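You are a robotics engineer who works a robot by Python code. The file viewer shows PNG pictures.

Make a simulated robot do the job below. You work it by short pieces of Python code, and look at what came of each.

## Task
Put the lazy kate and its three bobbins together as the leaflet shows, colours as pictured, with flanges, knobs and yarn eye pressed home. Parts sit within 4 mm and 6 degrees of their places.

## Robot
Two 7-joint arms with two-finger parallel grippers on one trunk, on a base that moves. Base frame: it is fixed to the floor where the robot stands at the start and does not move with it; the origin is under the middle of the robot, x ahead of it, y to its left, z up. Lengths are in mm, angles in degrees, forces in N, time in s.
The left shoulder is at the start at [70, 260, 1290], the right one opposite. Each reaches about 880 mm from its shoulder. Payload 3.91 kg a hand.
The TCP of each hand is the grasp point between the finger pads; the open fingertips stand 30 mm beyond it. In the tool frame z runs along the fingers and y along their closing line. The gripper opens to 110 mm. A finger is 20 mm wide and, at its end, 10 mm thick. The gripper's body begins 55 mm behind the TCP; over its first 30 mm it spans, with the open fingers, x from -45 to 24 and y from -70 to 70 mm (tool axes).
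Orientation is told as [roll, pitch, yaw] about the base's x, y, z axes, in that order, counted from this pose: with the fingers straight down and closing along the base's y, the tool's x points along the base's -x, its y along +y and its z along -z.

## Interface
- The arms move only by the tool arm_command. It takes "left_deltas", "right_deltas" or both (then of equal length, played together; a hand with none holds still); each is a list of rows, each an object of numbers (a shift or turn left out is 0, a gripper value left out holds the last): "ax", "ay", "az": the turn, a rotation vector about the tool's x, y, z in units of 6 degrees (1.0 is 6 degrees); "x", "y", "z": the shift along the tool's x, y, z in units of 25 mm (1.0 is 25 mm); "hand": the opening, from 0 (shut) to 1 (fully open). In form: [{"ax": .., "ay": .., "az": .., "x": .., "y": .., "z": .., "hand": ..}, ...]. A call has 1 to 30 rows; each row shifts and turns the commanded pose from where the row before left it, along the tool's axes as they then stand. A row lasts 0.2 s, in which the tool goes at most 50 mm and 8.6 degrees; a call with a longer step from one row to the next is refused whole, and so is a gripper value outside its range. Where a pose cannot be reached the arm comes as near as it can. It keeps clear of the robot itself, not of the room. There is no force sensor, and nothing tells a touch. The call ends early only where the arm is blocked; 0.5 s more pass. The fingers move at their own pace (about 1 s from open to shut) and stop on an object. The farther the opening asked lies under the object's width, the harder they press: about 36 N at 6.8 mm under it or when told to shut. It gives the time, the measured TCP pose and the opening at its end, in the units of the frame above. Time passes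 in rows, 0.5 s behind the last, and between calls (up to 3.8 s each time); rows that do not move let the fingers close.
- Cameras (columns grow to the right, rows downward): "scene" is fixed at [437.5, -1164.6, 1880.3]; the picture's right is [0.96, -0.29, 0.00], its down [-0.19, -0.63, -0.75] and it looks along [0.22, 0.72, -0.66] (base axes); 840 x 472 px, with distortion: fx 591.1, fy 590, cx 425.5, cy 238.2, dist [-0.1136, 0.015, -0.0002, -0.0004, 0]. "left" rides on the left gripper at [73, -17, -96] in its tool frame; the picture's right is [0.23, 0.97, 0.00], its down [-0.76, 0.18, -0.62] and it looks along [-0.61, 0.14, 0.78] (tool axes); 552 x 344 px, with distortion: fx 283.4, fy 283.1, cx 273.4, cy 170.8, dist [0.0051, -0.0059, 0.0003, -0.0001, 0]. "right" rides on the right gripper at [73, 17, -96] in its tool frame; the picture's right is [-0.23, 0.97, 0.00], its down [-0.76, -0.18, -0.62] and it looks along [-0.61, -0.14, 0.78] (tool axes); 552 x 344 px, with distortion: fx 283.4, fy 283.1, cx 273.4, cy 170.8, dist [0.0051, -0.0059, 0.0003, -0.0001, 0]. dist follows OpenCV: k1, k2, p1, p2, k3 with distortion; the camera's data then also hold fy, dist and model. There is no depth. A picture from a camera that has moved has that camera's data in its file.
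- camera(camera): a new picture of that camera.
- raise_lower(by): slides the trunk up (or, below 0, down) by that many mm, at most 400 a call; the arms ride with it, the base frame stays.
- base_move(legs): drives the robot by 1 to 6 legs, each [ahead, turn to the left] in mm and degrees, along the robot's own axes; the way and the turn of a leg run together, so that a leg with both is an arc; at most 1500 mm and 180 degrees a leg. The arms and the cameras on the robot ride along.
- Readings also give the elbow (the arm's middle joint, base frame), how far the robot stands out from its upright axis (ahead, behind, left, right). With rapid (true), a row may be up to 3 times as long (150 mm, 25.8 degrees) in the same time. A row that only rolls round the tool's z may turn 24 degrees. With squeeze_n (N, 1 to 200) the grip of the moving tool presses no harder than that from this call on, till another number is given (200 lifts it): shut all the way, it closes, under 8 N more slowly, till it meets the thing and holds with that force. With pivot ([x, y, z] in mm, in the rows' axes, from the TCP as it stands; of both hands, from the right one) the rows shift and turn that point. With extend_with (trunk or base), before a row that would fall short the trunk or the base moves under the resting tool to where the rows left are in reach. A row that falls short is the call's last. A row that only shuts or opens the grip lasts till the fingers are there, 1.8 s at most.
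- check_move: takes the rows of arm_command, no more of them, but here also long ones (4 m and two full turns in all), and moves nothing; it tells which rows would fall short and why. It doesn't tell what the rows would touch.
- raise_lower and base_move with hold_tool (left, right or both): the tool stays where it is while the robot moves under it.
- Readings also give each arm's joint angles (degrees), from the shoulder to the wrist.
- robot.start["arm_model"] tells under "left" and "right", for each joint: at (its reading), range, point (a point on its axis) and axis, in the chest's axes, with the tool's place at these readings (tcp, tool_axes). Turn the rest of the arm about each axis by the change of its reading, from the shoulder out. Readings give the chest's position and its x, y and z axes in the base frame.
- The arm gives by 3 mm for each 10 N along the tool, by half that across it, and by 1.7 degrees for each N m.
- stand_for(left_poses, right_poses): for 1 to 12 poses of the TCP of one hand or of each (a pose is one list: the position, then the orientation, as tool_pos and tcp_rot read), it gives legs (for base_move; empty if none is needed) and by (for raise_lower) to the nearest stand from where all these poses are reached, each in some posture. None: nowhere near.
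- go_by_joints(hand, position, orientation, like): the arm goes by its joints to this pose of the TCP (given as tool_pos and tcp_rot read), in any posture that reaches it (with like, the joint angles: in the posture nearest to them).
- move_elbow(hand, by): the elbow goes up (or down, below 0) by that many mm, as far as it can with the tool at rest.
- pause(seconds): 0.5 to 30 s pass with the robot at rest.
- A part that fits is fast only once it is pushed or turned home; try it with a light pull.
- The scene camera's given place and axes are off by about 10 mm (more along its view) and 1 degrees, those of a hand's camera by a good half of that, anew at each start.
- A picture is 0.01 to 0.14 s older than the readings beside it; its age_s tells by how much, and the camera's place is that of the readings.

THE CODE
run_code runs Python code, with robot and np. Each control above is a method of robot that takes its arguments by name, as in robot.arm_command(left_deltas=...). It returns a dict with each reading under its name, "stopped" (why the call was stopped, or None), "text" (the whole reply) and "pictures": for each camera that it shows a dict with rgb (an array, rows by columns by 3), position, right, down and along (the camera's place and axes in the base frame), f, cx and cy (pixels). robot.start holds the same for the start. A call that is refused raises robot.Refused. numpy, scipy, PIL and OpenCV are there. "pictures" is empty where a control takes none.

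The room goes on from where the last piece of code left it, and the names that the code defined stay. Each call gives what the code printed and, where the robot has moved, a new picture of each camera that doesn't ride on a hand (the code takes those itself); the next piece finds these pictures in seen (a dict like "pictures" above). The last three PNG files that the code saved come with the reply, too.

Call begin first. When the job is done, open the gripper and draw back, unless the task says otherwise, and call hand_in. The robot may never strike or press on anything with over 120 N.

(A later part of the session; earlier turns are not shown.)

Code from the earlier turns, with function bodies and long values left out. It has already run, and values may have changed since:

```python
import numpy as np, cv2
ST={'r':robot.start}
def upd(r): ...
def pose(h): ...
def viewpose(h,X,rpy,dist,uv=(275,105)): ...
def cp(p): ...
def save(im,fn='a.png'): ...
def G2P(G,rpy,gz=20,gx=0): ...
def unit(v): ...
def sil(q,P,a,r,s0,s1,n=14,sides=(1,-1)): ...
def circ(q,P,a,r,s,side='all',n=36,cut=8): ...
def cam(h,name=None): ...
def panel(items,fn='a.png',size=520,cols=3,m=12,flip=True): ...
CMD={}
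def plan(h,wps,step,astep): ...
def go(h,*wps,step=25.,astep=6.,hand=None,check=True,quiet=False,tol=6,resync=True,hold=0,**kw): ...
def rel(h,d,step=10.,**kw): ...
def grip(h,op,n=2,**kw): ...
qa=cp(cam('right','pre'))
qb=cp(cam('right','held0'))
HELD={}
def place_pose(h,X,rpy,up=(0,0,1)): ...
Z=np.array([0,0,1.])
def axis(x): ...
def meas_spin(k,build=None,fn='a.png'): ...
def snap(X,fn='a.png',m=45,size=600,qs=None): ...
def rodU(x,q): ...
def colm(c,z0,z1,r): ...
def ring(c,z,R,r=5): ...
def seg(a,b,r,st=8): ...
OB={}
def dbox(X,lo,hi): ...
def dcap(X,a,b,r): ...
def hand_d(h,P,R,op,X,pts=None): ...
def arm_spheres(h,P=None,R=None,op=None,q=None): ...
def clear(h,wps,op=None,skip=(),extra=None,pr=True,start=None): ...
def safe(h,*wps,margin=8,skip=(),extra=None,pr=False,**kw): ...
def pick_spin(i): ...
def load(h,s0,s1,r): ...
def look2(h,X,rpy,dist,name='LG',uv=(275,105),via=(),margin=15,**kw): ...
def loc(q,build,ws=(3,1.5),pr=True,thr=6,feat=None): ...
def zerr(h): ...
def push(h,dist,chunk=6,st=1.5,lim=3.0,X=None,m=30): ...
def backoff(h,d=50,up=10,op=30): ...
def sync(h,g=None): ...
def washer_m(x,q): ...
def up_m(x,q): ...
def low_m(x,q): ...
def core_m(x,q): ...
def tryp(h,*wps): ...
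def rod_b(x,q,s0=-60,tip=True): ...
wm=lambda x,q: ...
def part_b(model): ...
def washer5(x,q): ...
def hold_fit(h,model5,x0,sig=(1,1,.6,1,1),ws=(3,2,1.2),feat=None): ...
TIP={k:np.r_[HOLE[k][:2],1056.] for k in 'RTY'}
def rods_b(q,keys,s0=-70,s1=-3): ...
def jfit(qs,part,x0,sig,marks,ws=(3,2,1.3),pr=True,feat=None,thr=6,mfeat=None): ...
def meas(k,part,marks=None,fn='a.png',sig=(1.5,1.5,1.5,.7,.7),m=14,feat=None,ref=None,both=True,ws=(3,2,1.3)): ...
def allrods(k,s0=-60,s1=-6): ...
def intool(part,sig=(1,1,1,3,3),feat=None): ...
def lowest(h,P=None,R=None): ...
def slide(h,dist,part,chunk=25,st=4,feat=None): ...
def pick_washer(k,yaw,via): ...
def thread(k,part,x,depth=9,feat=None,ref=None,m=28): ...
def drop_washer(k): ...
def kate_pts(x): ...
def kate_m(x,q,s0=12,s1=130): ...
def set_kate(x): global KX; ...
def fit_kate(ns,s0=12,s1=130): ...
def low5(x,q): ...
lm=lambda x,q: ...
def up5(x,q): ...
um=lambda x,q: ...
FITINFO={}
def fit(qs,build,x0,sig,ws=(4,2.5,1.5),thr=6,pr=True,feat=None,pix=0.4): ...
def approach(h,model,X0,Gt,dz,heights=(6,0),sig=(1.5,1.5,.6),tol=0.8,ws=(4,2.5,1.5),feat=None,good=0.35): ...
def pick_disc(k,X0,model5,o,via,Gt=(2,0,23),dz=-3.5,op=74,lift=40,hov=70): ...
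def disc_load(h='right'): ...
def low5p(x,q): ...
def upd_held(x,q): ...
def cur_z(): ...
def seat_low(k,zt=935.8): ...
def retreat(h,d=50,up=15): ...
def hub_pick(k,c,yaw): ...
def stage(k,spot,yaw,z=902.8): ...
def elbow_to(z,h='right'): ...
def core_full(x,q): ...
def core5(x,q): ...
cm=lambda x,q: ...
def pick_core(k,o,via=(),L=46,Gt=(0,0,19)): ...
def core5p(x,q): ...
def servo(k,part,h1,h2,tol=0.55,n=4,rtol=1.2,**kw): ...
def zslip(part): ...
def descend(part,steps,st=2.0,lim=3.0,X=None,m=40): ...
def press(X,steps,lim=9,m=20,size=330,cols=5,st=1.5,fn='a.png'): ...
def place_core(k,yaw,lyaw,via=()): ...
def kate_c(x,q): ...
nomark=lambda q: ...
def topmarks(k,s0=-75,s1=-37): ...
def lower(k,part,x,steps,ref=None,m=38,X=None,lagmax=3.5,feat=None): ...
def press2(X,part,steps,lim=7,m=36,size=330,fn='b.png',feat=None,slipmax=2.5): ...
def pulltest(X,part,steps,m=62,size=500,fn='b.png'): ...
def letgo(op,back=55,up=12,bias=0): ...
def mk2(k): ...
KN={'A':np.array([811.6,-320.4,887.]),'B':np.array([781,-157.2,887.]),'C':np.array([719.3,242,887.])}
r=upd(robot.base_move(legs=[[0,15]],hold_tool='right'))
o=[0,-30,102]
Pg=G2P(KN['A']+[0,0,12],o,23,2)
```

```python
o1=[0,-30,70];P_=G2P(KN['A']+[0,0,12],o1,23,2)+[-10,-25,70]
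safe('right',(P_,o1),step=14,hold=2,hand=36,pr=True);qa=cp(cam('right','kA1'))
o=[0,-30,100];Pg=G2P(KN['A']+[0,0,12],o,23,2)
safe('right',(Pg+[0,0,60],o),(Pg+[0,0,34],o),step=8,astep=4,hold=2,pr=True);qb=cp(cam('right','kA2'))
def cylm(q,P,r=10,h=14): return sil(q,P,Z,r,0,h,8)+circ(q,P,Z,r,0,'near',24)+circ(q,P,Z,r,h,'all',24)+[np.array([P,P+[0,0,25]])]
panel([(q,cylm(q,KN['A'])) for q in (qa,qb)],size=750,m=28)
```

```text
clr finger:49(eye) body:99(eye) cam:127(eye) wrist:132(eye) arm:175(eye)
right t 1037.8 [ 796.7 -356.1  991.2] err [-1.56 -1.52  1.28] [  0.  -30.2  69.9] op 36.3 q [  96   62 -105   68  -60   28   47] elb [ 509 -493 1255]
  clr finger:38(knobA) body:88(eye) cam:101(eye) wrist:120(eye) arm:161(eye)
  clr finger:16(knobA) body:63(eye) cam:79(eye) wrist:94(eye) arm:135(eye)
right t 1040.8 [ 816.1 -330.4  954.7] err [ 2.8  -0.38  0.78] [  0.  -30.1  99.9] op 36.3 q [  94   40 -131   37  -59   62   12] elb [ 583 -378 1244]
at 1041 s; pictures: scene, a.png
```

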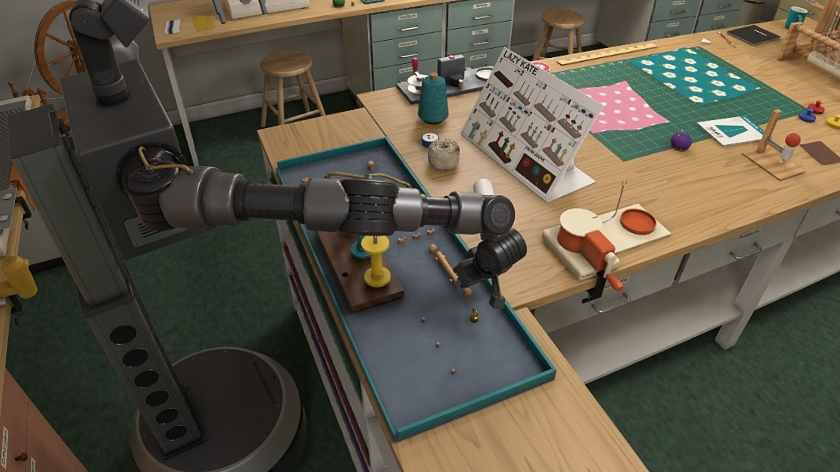

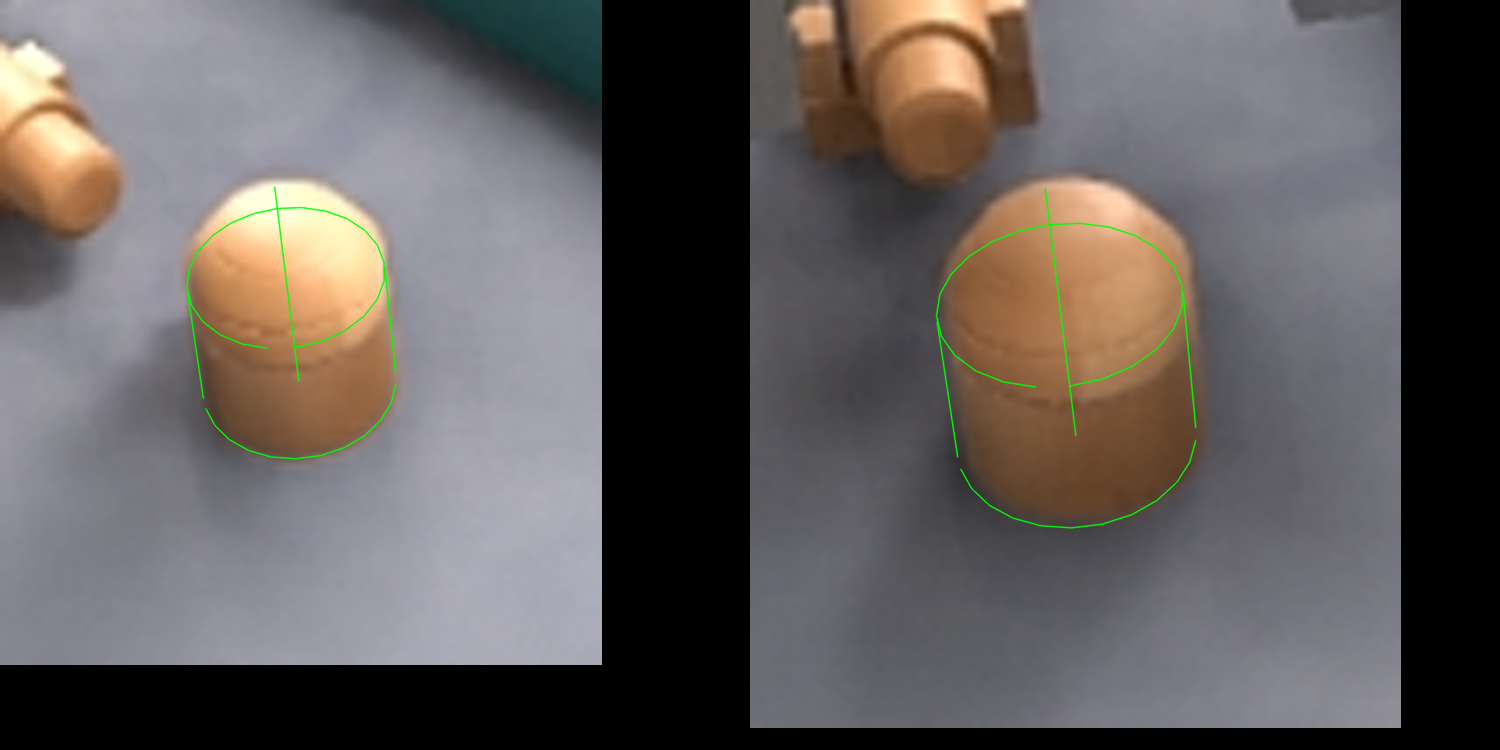

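```python
def knob5(x,q):
    P=np.array(x[:3]);a=axis(x)
    return sil(q,P,a,10,1.5,15,14)+circ(q,P,a,10,0,'near',40,14)
km=lambda x,q:knob5([*x[:3],0,0],q)
woodf=lambda im:(im[...,0]-im[...,2])/(im.sum(2)+30)*400
X=fit([qa,qb],km,KN['A'],(2,2,.5),ws=(4,2.5,1.5),feat=woodf);print(X,FITINFO['good'])
X=fit([qa,qb],km,KN['A'],(2,2,.5),ws=(4,2.5,1.5));print(X,FITINFO['good'])
def pick_knob(k,X,o):
    X2,q0=approach('right',km,X,(2,0,23),12.5,heights=(16,6,0),sig=(1.2,1.2,.4),tol=1.0)
    grip('right',0);assert 16<ST['r']['right_opening']<22
    x,q=hold_fit('right',knob5,[*X2,0,0],sig=(1,1,.4,.4,.4))
    rel('right',[0,0,10],step=2.5,quiet=True);rel('right',[0,0,40],step=8,hold=1);OB.pop('knob'+k,None)
    q2=cp(cam('right'));e,x2=intool(knob5);print('slip',e)
    panel([(q0,km(X2,q0)),(q,knob5(x,q)),(q2,knob5(x2,q2))],size=520,m=30)
pick_knob('A',X,o)
```

```text
fit [ 812.31 -319.58  886.69] sd [0.05 0.17 0.2 ] n [48, 48] mad 0.17
[ 812.31 -319.58  886.69] 0.90625
fit [ 812.31 -318.99  885.95] sd [0.05 0.16 0.21] n [48, 48] mad 0.25
[ 812.31 -318.99  885.95] 0.9270833333333334
 part-nominal [ 0.09 -0.78  1.03] to go [ -0.58   1.01 -33.91] good 1.00
 part-nominal [-0.43 -1.    0.08] to go [  0.08   1.03 -16.18] good 0.96
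 part-nominal [-0.46 -0.41  0.06] to go [ 0.41  1.19 -6.59] good 0.98
 part-nominal [-0.21 -0.14  0.11] to go [ 0.08 -0.25  0.62] good 0.98
right opening 18.9 None
fit [ 812.49 -319.2   886.21    0.02    0.04] sd [0.09 0.56 0.4  0.37 0.4 ] n [33] mad 0.12
held [ 8.14 -0.31 32.87] [-0.5  -0.   -0.87]
right t 1048.3 [ 812.7 -328.4  968.5] err [-0.5  -1.61 -0.73] [  0.  -30.1  99.9] op 18.9 q [  96   41 -131   39  -62   60   12] elb [ 580 -384 1257]
slip [-0.18 -0.15  0.24  1.75 -0.18]
at 1048 s; pictures: scene, a.png
```

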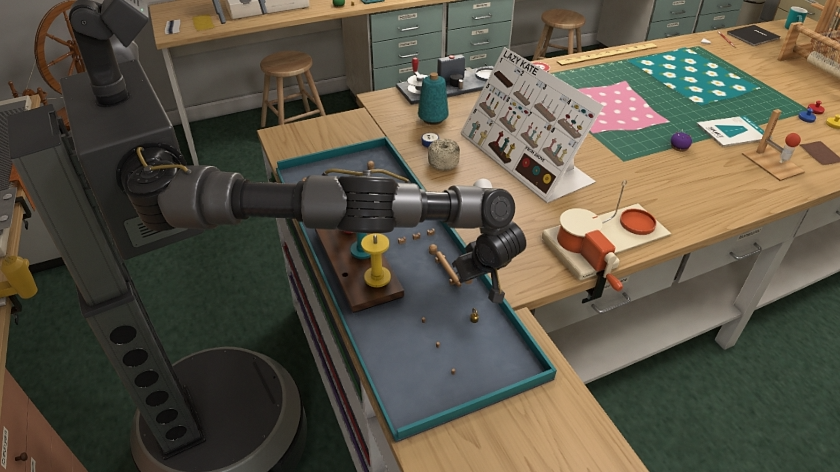

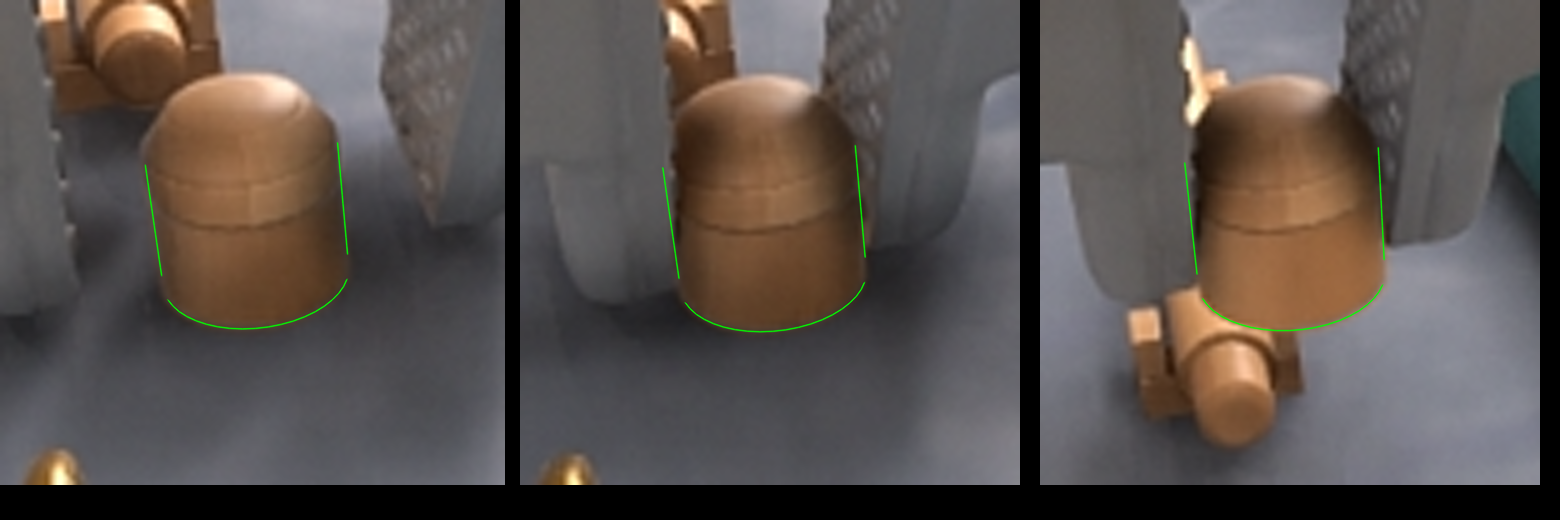

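```python
def kload(): return load('right',3,14,12)
def stand(turn=0,by=0):
    if turn:
        r=upd(robot.base_move(legs=[[0,turn]],hold_tool='right'));assert not r['stopped'],r['text']
    if by:
        r=upd(robot.raise_lower(by=by,hold_tool='both'));assert not r['stopped'],r['text']
    sync('right',1);sync('left',1);print(r['robot x, y, heading'],r['chest position'],r['right_tool_pos'],r['right_tcp_rot'],r['left_tool_pos'],r['right_joint angles'],r['right_elbow'])
safe('right',(np.array([790,-335,1040.]),[0,-30,85]),(np.array([720,-330,1140.]),[0,-30,55]),step=14,extra=kload(),pr=True)
stand(-15,185)
oR=[0,-30,26]
P1,R1=place_pose('right',TIP['Y']+[0,0,9],oR)
print(tryp('right',(P1+[15,-5,45],R1),(P1,R1),(P1+[0,0,-30],R1)))
safe('right',(P1+[15,-5,45],R1),extra=kload(),step=14,astep=5,hold=1,pr=True)
oL=[0,-40,-122];PL=viewpose('left',TIP['Y']+[0,0,0],oL,250,(275,118));vl=(np.array([660,60,1210.]),[0,-36,-100])
print(PL,tryp('left',vl,(PL+[0,0,40],oL),(PL,oL)));clear('left',[vl,(PL+[0,0,40],oL),(PL,oL)])
```

```text
clr finger:47(post) body:89(eye) cam:101(eye) wrist:120(eye) arm:160(eye) load:35(post)
  clr finger:108(upYon) body:122(upYon) cam:173(eye) wrist:179(upYon) arm:214(upYon) load:102(eye)
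right t 1051.9 [ 721.6 -329.8 1142.1] err [1.6 0.2 2.1] [  0.2 -29.8  55. ] op 18.9 q [115  73 -96  99 -77  17  80] elb [ 447 -544 1303]
[101.4, 1.8, -0.6] [101.1, -0.3, 1430.6] [722.0, -330.4, 1140.2] [-0.1, -29.9, 54.7] [559.2, 420.7, 1298.8] [88.2, 49.8, -99.2, 85.0, -51.0, 9.5, 72.3] [430.2, -536.0, 1417.4]
every row is in reach
  clr finger:54(rodY) body:125(rodY) cam:158(rodY) wrist:161(rodY) arm:205(rodY) load:45(rodY)
right t 1060.7 [ 627.7 -252.3 1142.4] err [ 1.43  0.92 -0.12] [  0.2 -30.4  26. ] op 18.9 q [ 88  50 -98 120 -58 -26 127] elb [ 430 -533 1411]
[ 668.97 -142.72 1125.84] every row is in reach
  clr finger:159(rodR) body:244(rodR) cam:281(upRon) wrist:277(rodR) arm:321(rodR)
  clr finger:71(other) body:77(other) cam:165(upRon) wrist:119(other) arm:157(other)
  clr finger:43(rodT) body:76(other) cam:133(upRon) wrist:112(other) arm:145(other)
at 1061 s; pictures: scene
```

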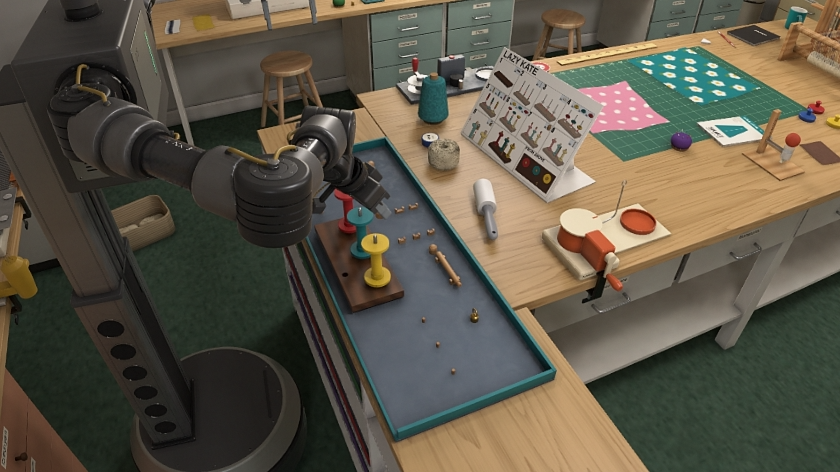

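```python
oL=[0,-40,-114];PL=viewpose('left',TIP['Y']+[0,0,0],oL,255,(275,118))
safe('left',vl,(PL+[0,0,40],oL),(PL,oL),step=20,hold=1)
go('right',(P1+[0,0,20],R1),(P1,R1),step=6,hold=2)
def mk3(k):
    def f(q):
        C=circ(q,TIP[k],Z,30,-19,'near',60,-12)+circ(q,TIP[k],Z,30,-26,'near',40,20)
        if q['h']=='right': C+=sil(q,TIP[k],Z,3.9,-16,-3.5,20)
        return C
    return f
x,Q=meas('Y',knob5,marks=mk3('Y'),sig=(1.5,1.5,1.5,.3,.3),ws=(4,2.5,1.5))
snap(TIP['Y']+[0,0,8],'b.png',m=28,size=700,qs=Q)
```

```text
left t 1068.3 [ 655.2 -131.1 1128.3] err [-0.51  1.36  0.55] [  -0.3  -40.  -113.6] op 110.1 q [  89   -5 -113   58  -37   38   57] elb [ 549  193 1409]
right t 1070.6 [ 610.6 -247.9 1099.5] err [-0.67  0.32  1.98] [ -0.2 -29.8  26.2] op 18.9 q [ 81  50 -99 120 -54 -32 123] elb [ 430 -529 1381]
jfit sd [0.18 0.12 0.16 0.29 0.29] cams [ 0.29 -0.56  0.48 -0.16 -0.76  0.38] n [(21, 88), (27, 48)]
pred [-1.18 -0.25 10.6   0.15  0.25] meas [-2.55 -1.34 12.23  0.09  0.24]
   in tool [ 9.08 -0.02 31.02] held [ 8.14 -0.31 32.87]
at 1071 s; pictures: scene, a.png, b.png
```

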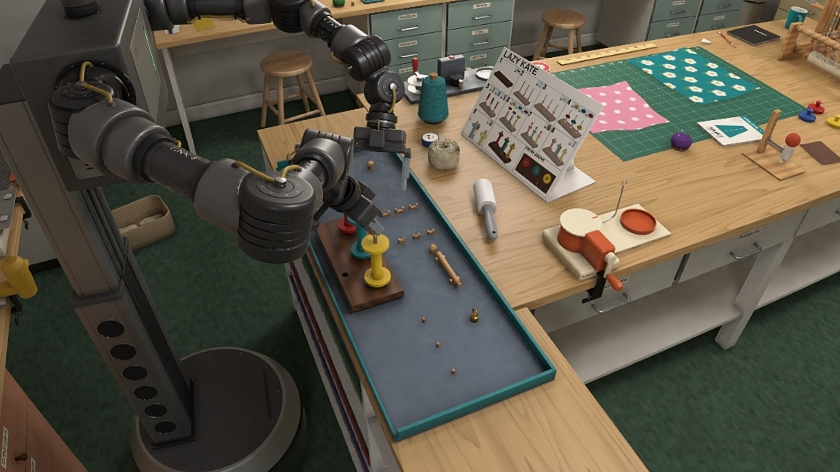

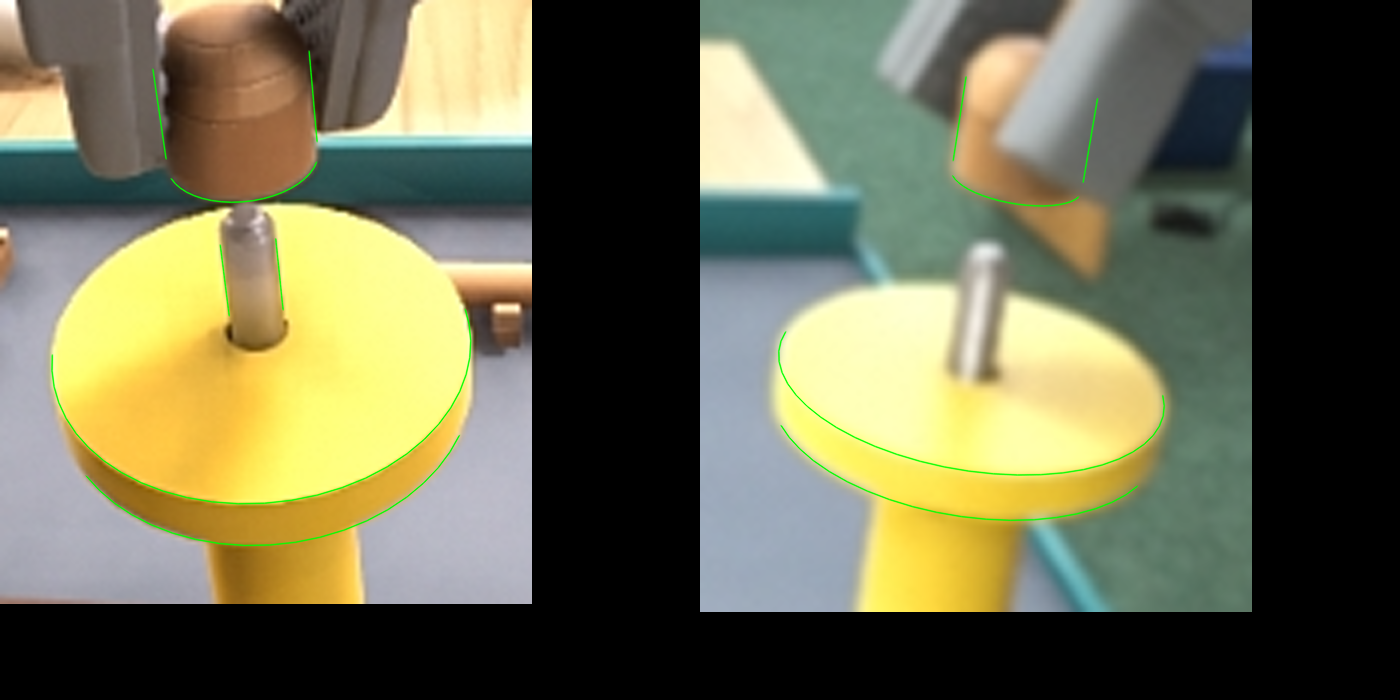

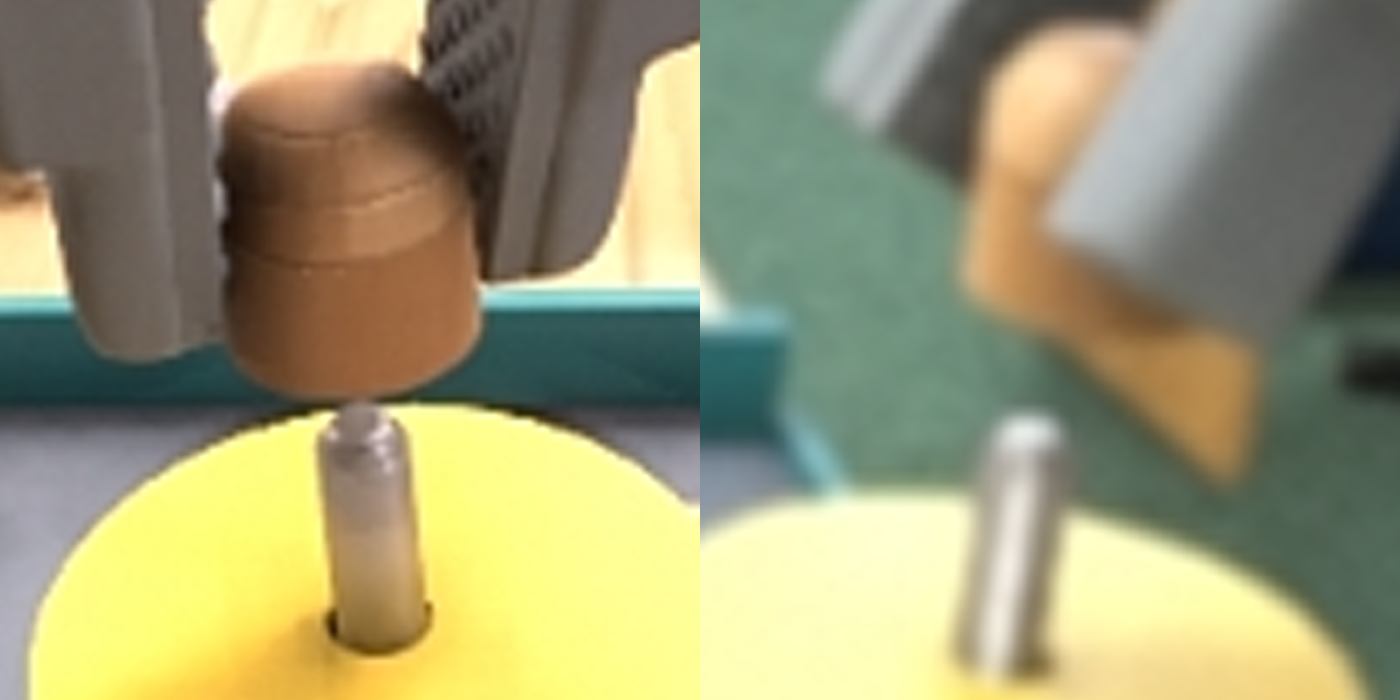

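```python
oL=[0,-40,-96];PL=viewpose('left',TIP['Y']+[0,0,0],oL,262,(275,118))
safe('left',(CMD['left'][0]+[0,8,10],None),(PL,oL),step=12,hold=2,pr=True)
x,Q=meas('Y',knob5,marks=mk3('Y'),sig=(1.5,1.5,1.5,.3,.3),ws=(4,2.5,1.5))
snap(TIP['Y']+[0,0,8],'b.png',m=28,size=700,qs=Q)
```

```text
clr finger:54(rodT) body:84(other) cam:125(upRon) wrist:129(other) arm:167(other)
  clr finger:58(rodT) body:69(other) cam:97(rodR) wrist:114(other) arm:152(other)
left t 1072.5 [ 619.9 -119.2 1131.1] err [0.63 1.2  0.68] [ -0.2 -40.1 -95.8] op 110.1 q [  86    6 -103   84  -37    9   75] elb [ 550  267 1394]
jfit sd [0.22 0.12 0.18 0.3  0.3 ] cams [ 0.36 -0.5   0.44 -0.79 -0.46  0.03] n [(21, 88), (14, 48)]
pred [-1.08 -0.61 10.49  0.15  0.24] meas [-2.57 -1.7  12.23  0.11  0.24]
   in tool [ 9.17  0.02 30.8 ] held [ 8.14 -0.31 32.87]
at 1073 s; pictures: scene, a.png, b.png
```

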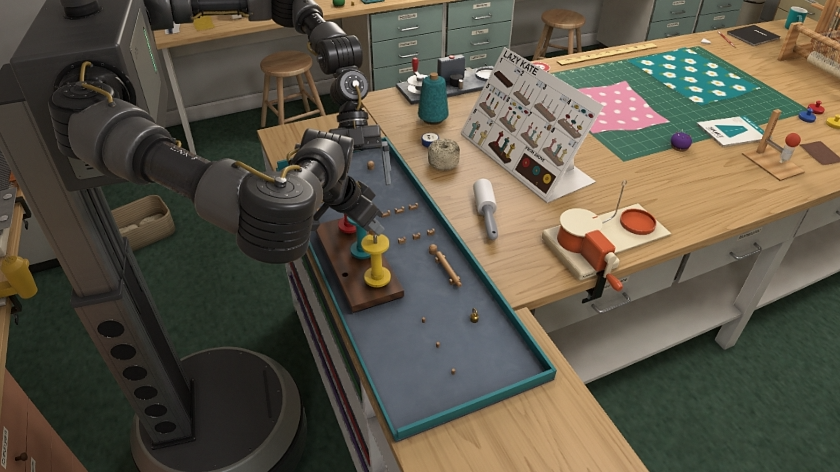

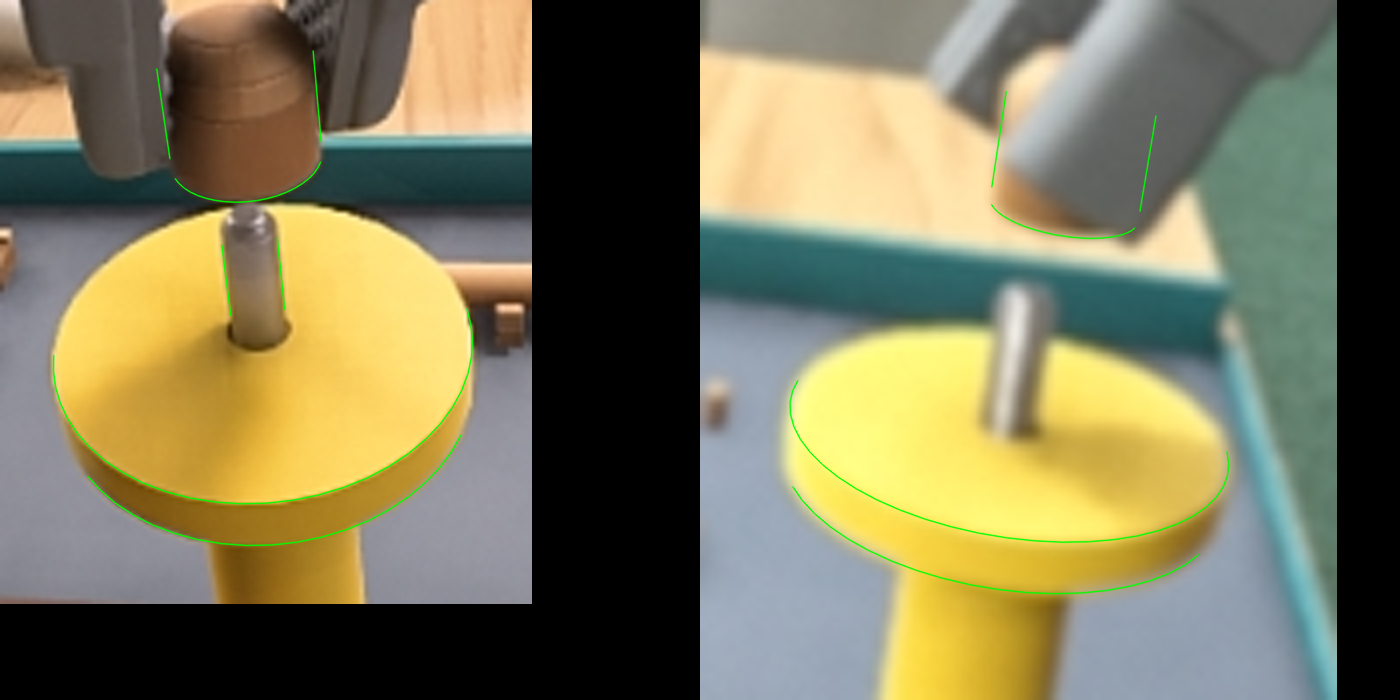

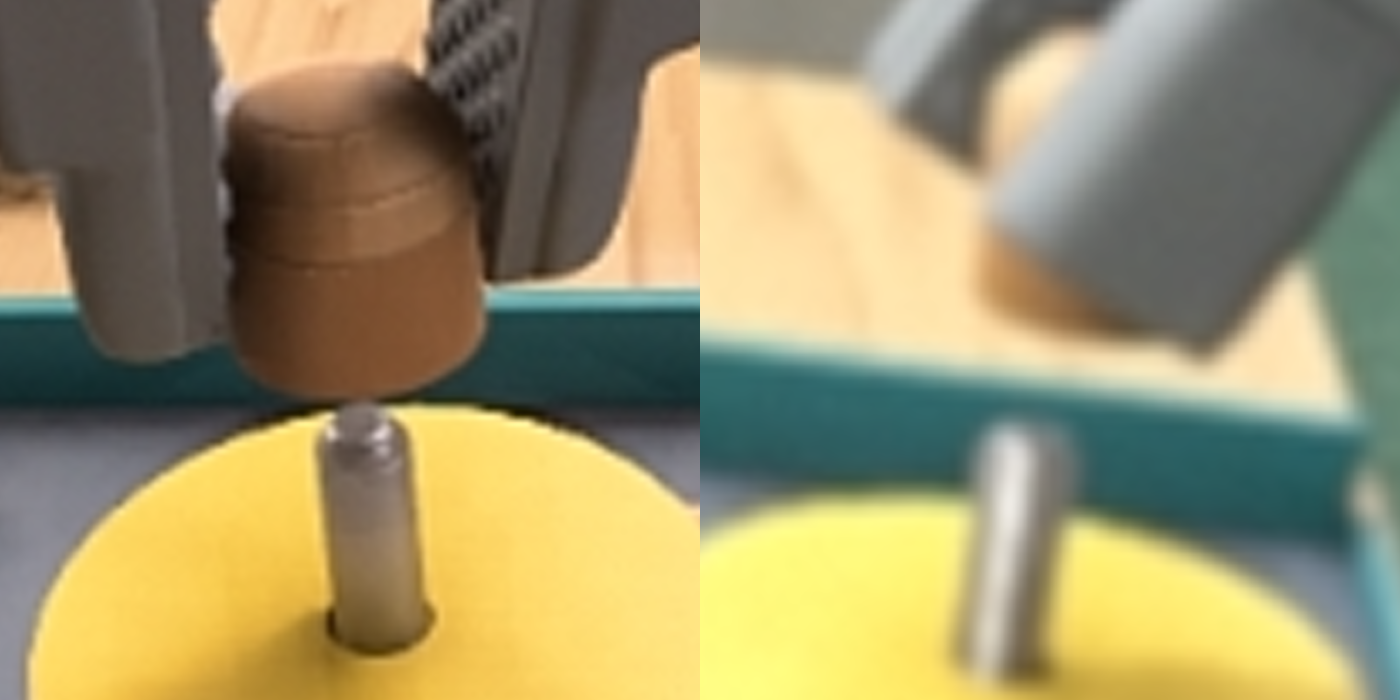

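```python
HELD['right'][0]=np.array([9.1,0,30.9])
KS=dict(sig=(1.,1.,1.,.3,.3),ws=(3,2,1.4))
x=servo('Y',knob5,7,4.5,marks=mk3('Y'),tol=.5,**KS)
snap(TIP['Y']+[0,0,4],'b.png',m=28,size=700)
```

```text
jfit sd [0.22 0.13 0.17 0.3  0.3 ] cams [ 0.36 -0.49  0.45 -0.84 -0.45  0.09] n [(19, 88), (14, 48)]
pred [-2.84 -1.13 11.72  0.15  0.24] meas [-2.72 -1.71 12.35  0.13  0.24]
   in tool [ 9.24  0.08 30.63] held [ 9.1  0.  30.9]
jfit sd [0.21 0.12 0.17 0.3  0.29] cams [ 0.49 -0.95  0.25 -0.25 -0.11  0.07] n [(31, 88), (14, 48)]
pred [-0.54  1.15  6.09  0.11  0.19] meas [0.26 0.06 6.33 0.16 0.12]
   in tool [ 8.91 -0.17 31.03] held [ 9.1  0.  30.9]
at 1073 s; pictures: scene, a.png, b.png
```

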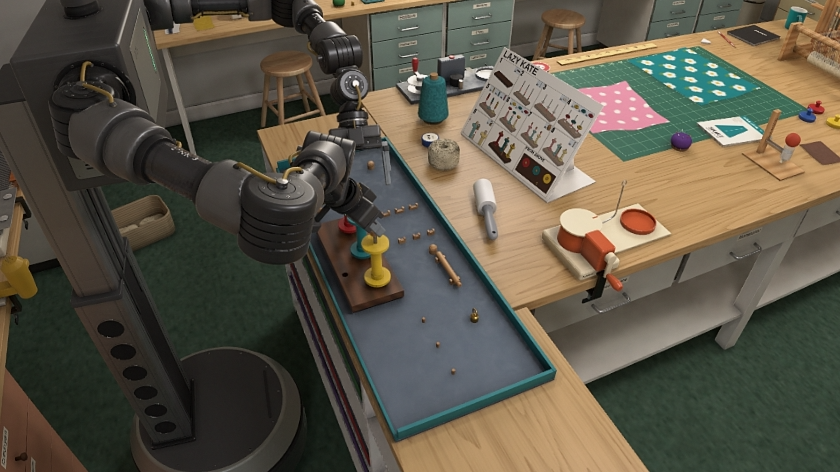

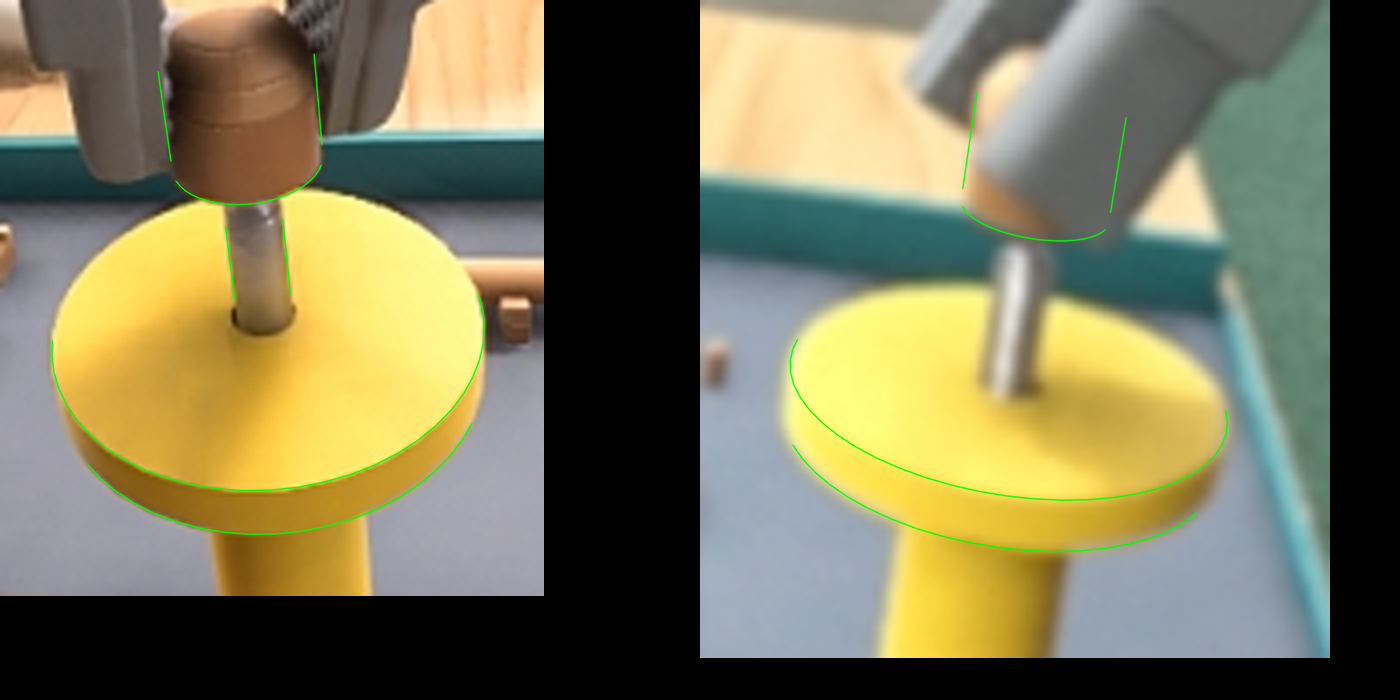

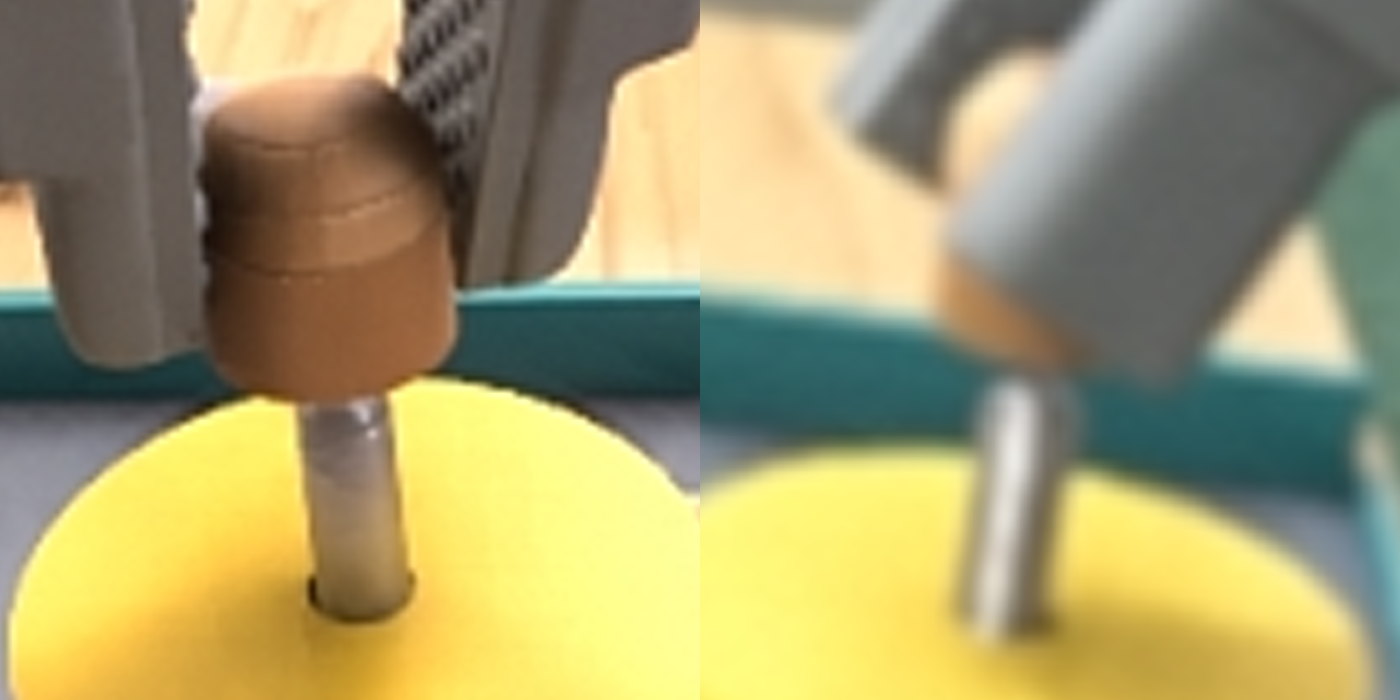

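```python
knobF=lambda x,q:knob5([*x[:3],0,0],q)
ok=lower('Y',knobF,x,[x[2]-1056-1,2.5,2.5,2,2,2],m=26,lagmax=4.5)
```

```text
slip [0.16 0.13 0.   0.   0.  ] at [-0.7   0.49  1.86] lag 2.2
slip [ 0.25  0.17 -0.03  0.    0.  ] at [-0.47  0.37 -1.34] lag 1.8
slip [ 0.28  0.2  -0.1   0.    0.  ] at [-0.95  2.51 -4.93] lag 0.8
slip [ 0.35  0.2  -0.16  0.    0.  ] at [-0.58  0.68 -6.67] lag -0.0
slip [ 0.11  0.17 -0.01  0.    0.  ] at [ 1.04  0.9  -8.01] lag 1.6
slip [ 0.25  0.16 -0.09  0.    0.  ] at [ -0.52   0.35 -10.07] lag 1.9
ok True
at 1078 s; pictures: scene, b.png
```

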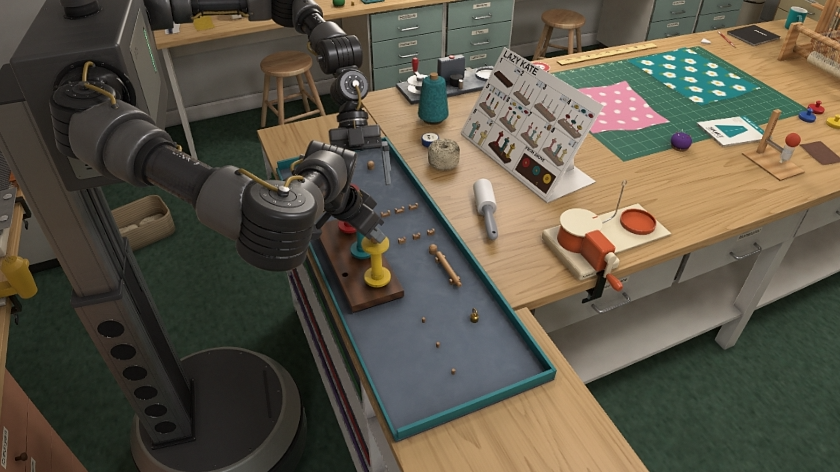

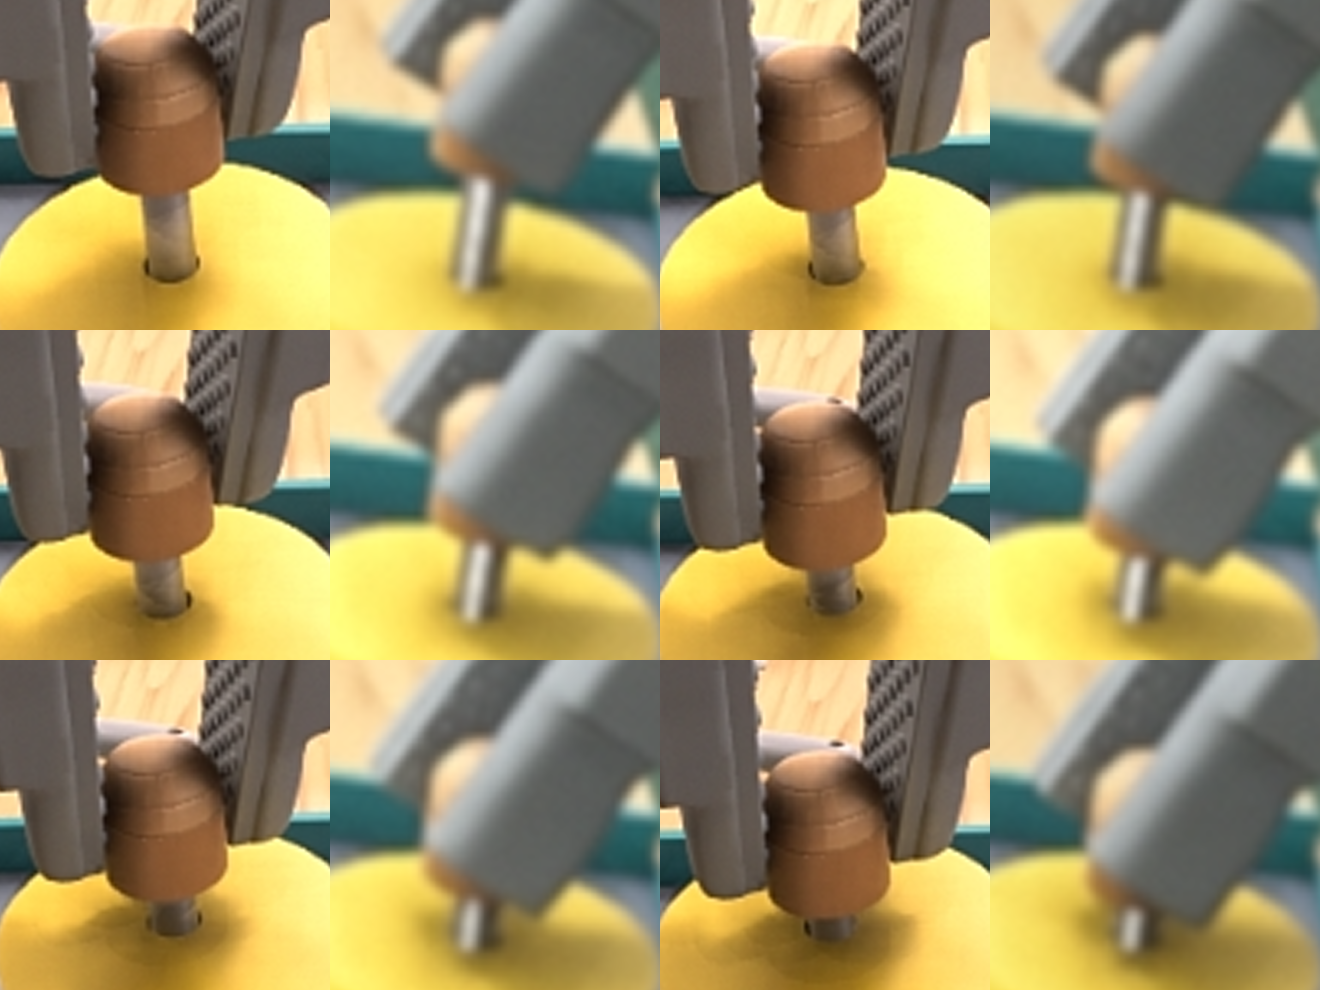

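```python
press2(TIP['Y']+[0,0,-6],knobF,[2,2,2,2,2,1.5],lim=8.5,m=26,slipmax=1.5)
```

```text
z 1045.7 lag 3.6 side [-0.44 -0.75] slip [ 0.14  0.15 -0.08  0.    0.  ]
 z 1045.6 lag 5.6 side [-0.04 -0.55] slip [ 0.1   0.14 -0.07  0.    0.  ]
 z 1045.8 lag 6.8 side [-0.34  0.45] slip [ 0.11  0.16 -0.04  0.    0.  ]
 z 1044.8 lag 8.8 side [-0.34  0.45] slip [ 0.16  0.14 -0.09  0.    0.  ]
at 1081 s; pictures: scene, b.png
```

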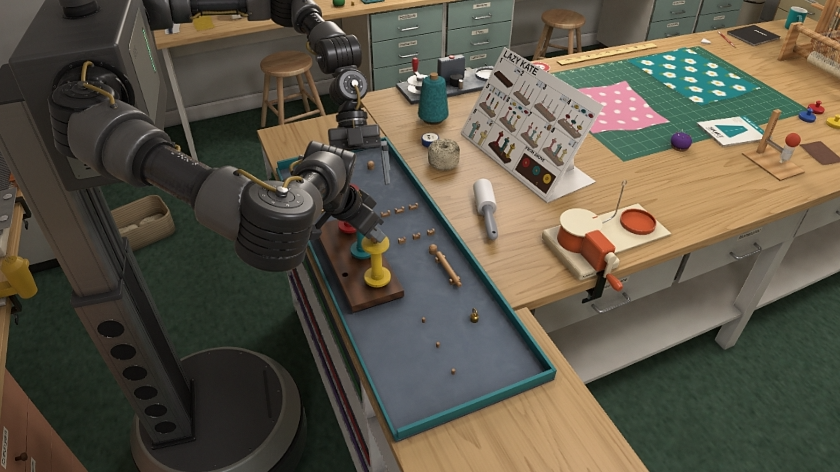

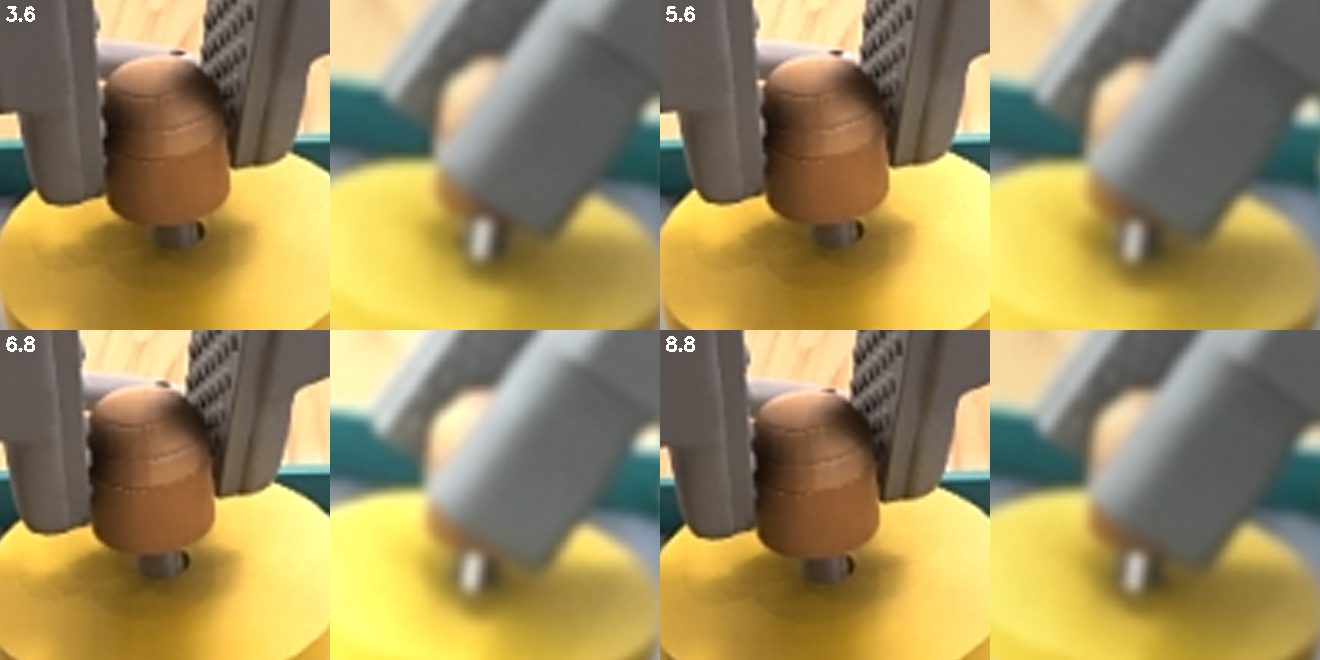

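```python
def pull2(X,part,steps,m=62,size=440,fn='b.png'):
    ims=[]
    for d in steps:
        rel('right',[0,0,d],step=1.5,hold=1,quiet=True,tol=25);e,y=intool(part);print(' z %.1f lag %.1f'%(y[2],zerr('right')),'slip',e)
        ims.append(snap(X,None,m,size))
    save(np.vstack(ims),fn)
pull2(TIP['Y']+[0,0,-20],knobF,[7.5,2.5,2.5],m=40)
```

```text
z 1045.2 lag 1.6 slip [ 0.22  0.18 -0.1   0.    0.  ]
 z 1045.4 lag -1.1 slip [ 0.22  0.16 -0.07  0.    0.  ]
 z 1048.2 lag -1.3 slip [0.15 0.13 0.02 0.   0.  ]
at 1084 s; pictures: scene, b.png
```

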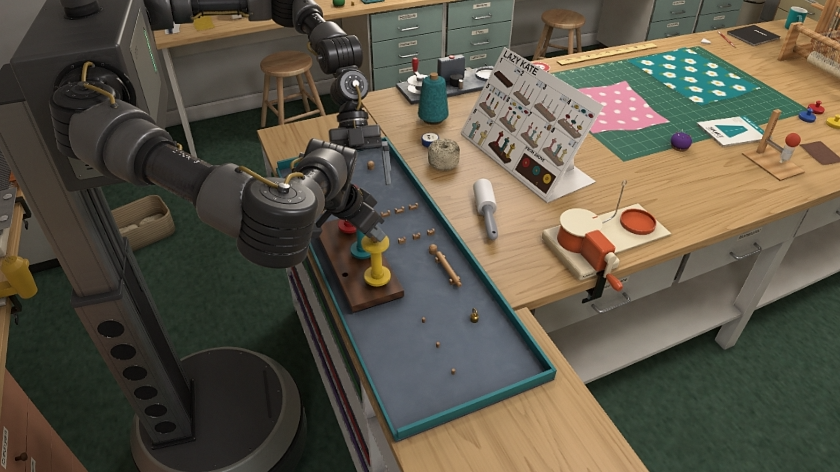

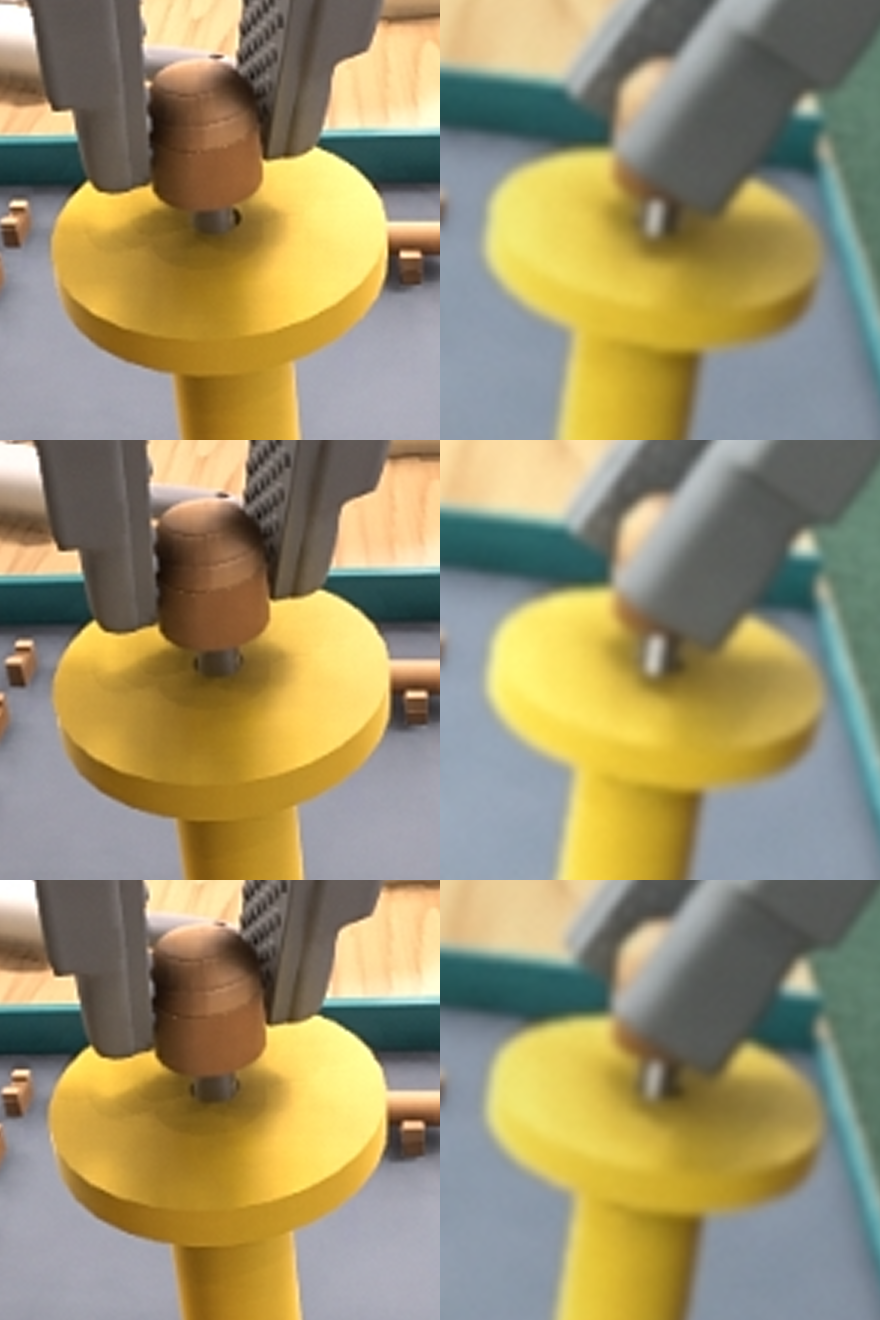

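```python
press2(TIP['Y']+[0,0,-20],knobF,[3,3,3,2],lim=6,m=40,slipmax=1.5)
def letgo_up(op,bias=1,up=45,back=20):
    lag=zerr('right')-bias;d=(pose('right')[0]-CMD['right'][0])
    rel('right',[d[0]*.3,d[1]*.3,lag],step=1.5,hold=1,tol=25)
    grip('right',op);R=CMD['right'][1];b=-R[:,2].copy();b[2]=0;b=unit(b)
    rel('right',[0,0,8],step=4,quiet=True);rel('right',b*back+[0,0,up-8],step=8,hold=1)
letgo_up(38,up=35,back=40)
OB['knobYon']=[np.r_[TIP['Y'][:2],z,10] for z in (1050,1060)]
q=cp(cam('right'));ql=cp(cam('left'))
x,Q=jfit([q,ql],knob5,[*TIP['Y'][:2],1045.5,0,0],(1,1,1.5,1,1),mk3('Y'));print(x-np.r_[TIP['Y'],0,0])
panel([(q,knob5(x,q)+mk3('Y')(q)) for q in Q],size=700,m=14)
```

```text
z 1046.1 lag 0.1 side [-0.84  0.05] slip [ 0.27  0.14 -0.05  0.    0.  ]
 z 1043.8 lag 2.6 side [-1.34  0.05] slip [ 2.51  0.71 -1.76  0.    0.  ]
right t 1086.5 [ 613.4 -247.5 1076.6] err [-0.04 -0.97  0.7 ] [ -0.2 -30.1  26.3] op 18.9 q [  78   49 -100  118  -50  -33  120] elb [ 430 -532 1368]
right opening 38.3 None
right t 1090.6 [ 576.8 -263.2 1110.9] err [-0.68  0.85  0.  ] [ -0.1 -30.1  26.3] op 38.3 q [ 82  54 -99 128 -56 -34 126] elb [ 407 -555 1391]
jfit sd [0.2  0.16 0.14 0.8  0.73] cams [ 0.09 -0.84  0.48 -0.61 -0.92  0.84] n [(47, 71), (48, 49)]
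[  0.64  -0.18 -10.06  -0.27  -0.12]
at 1091 s; pictures: scene, b.png, a.png
```

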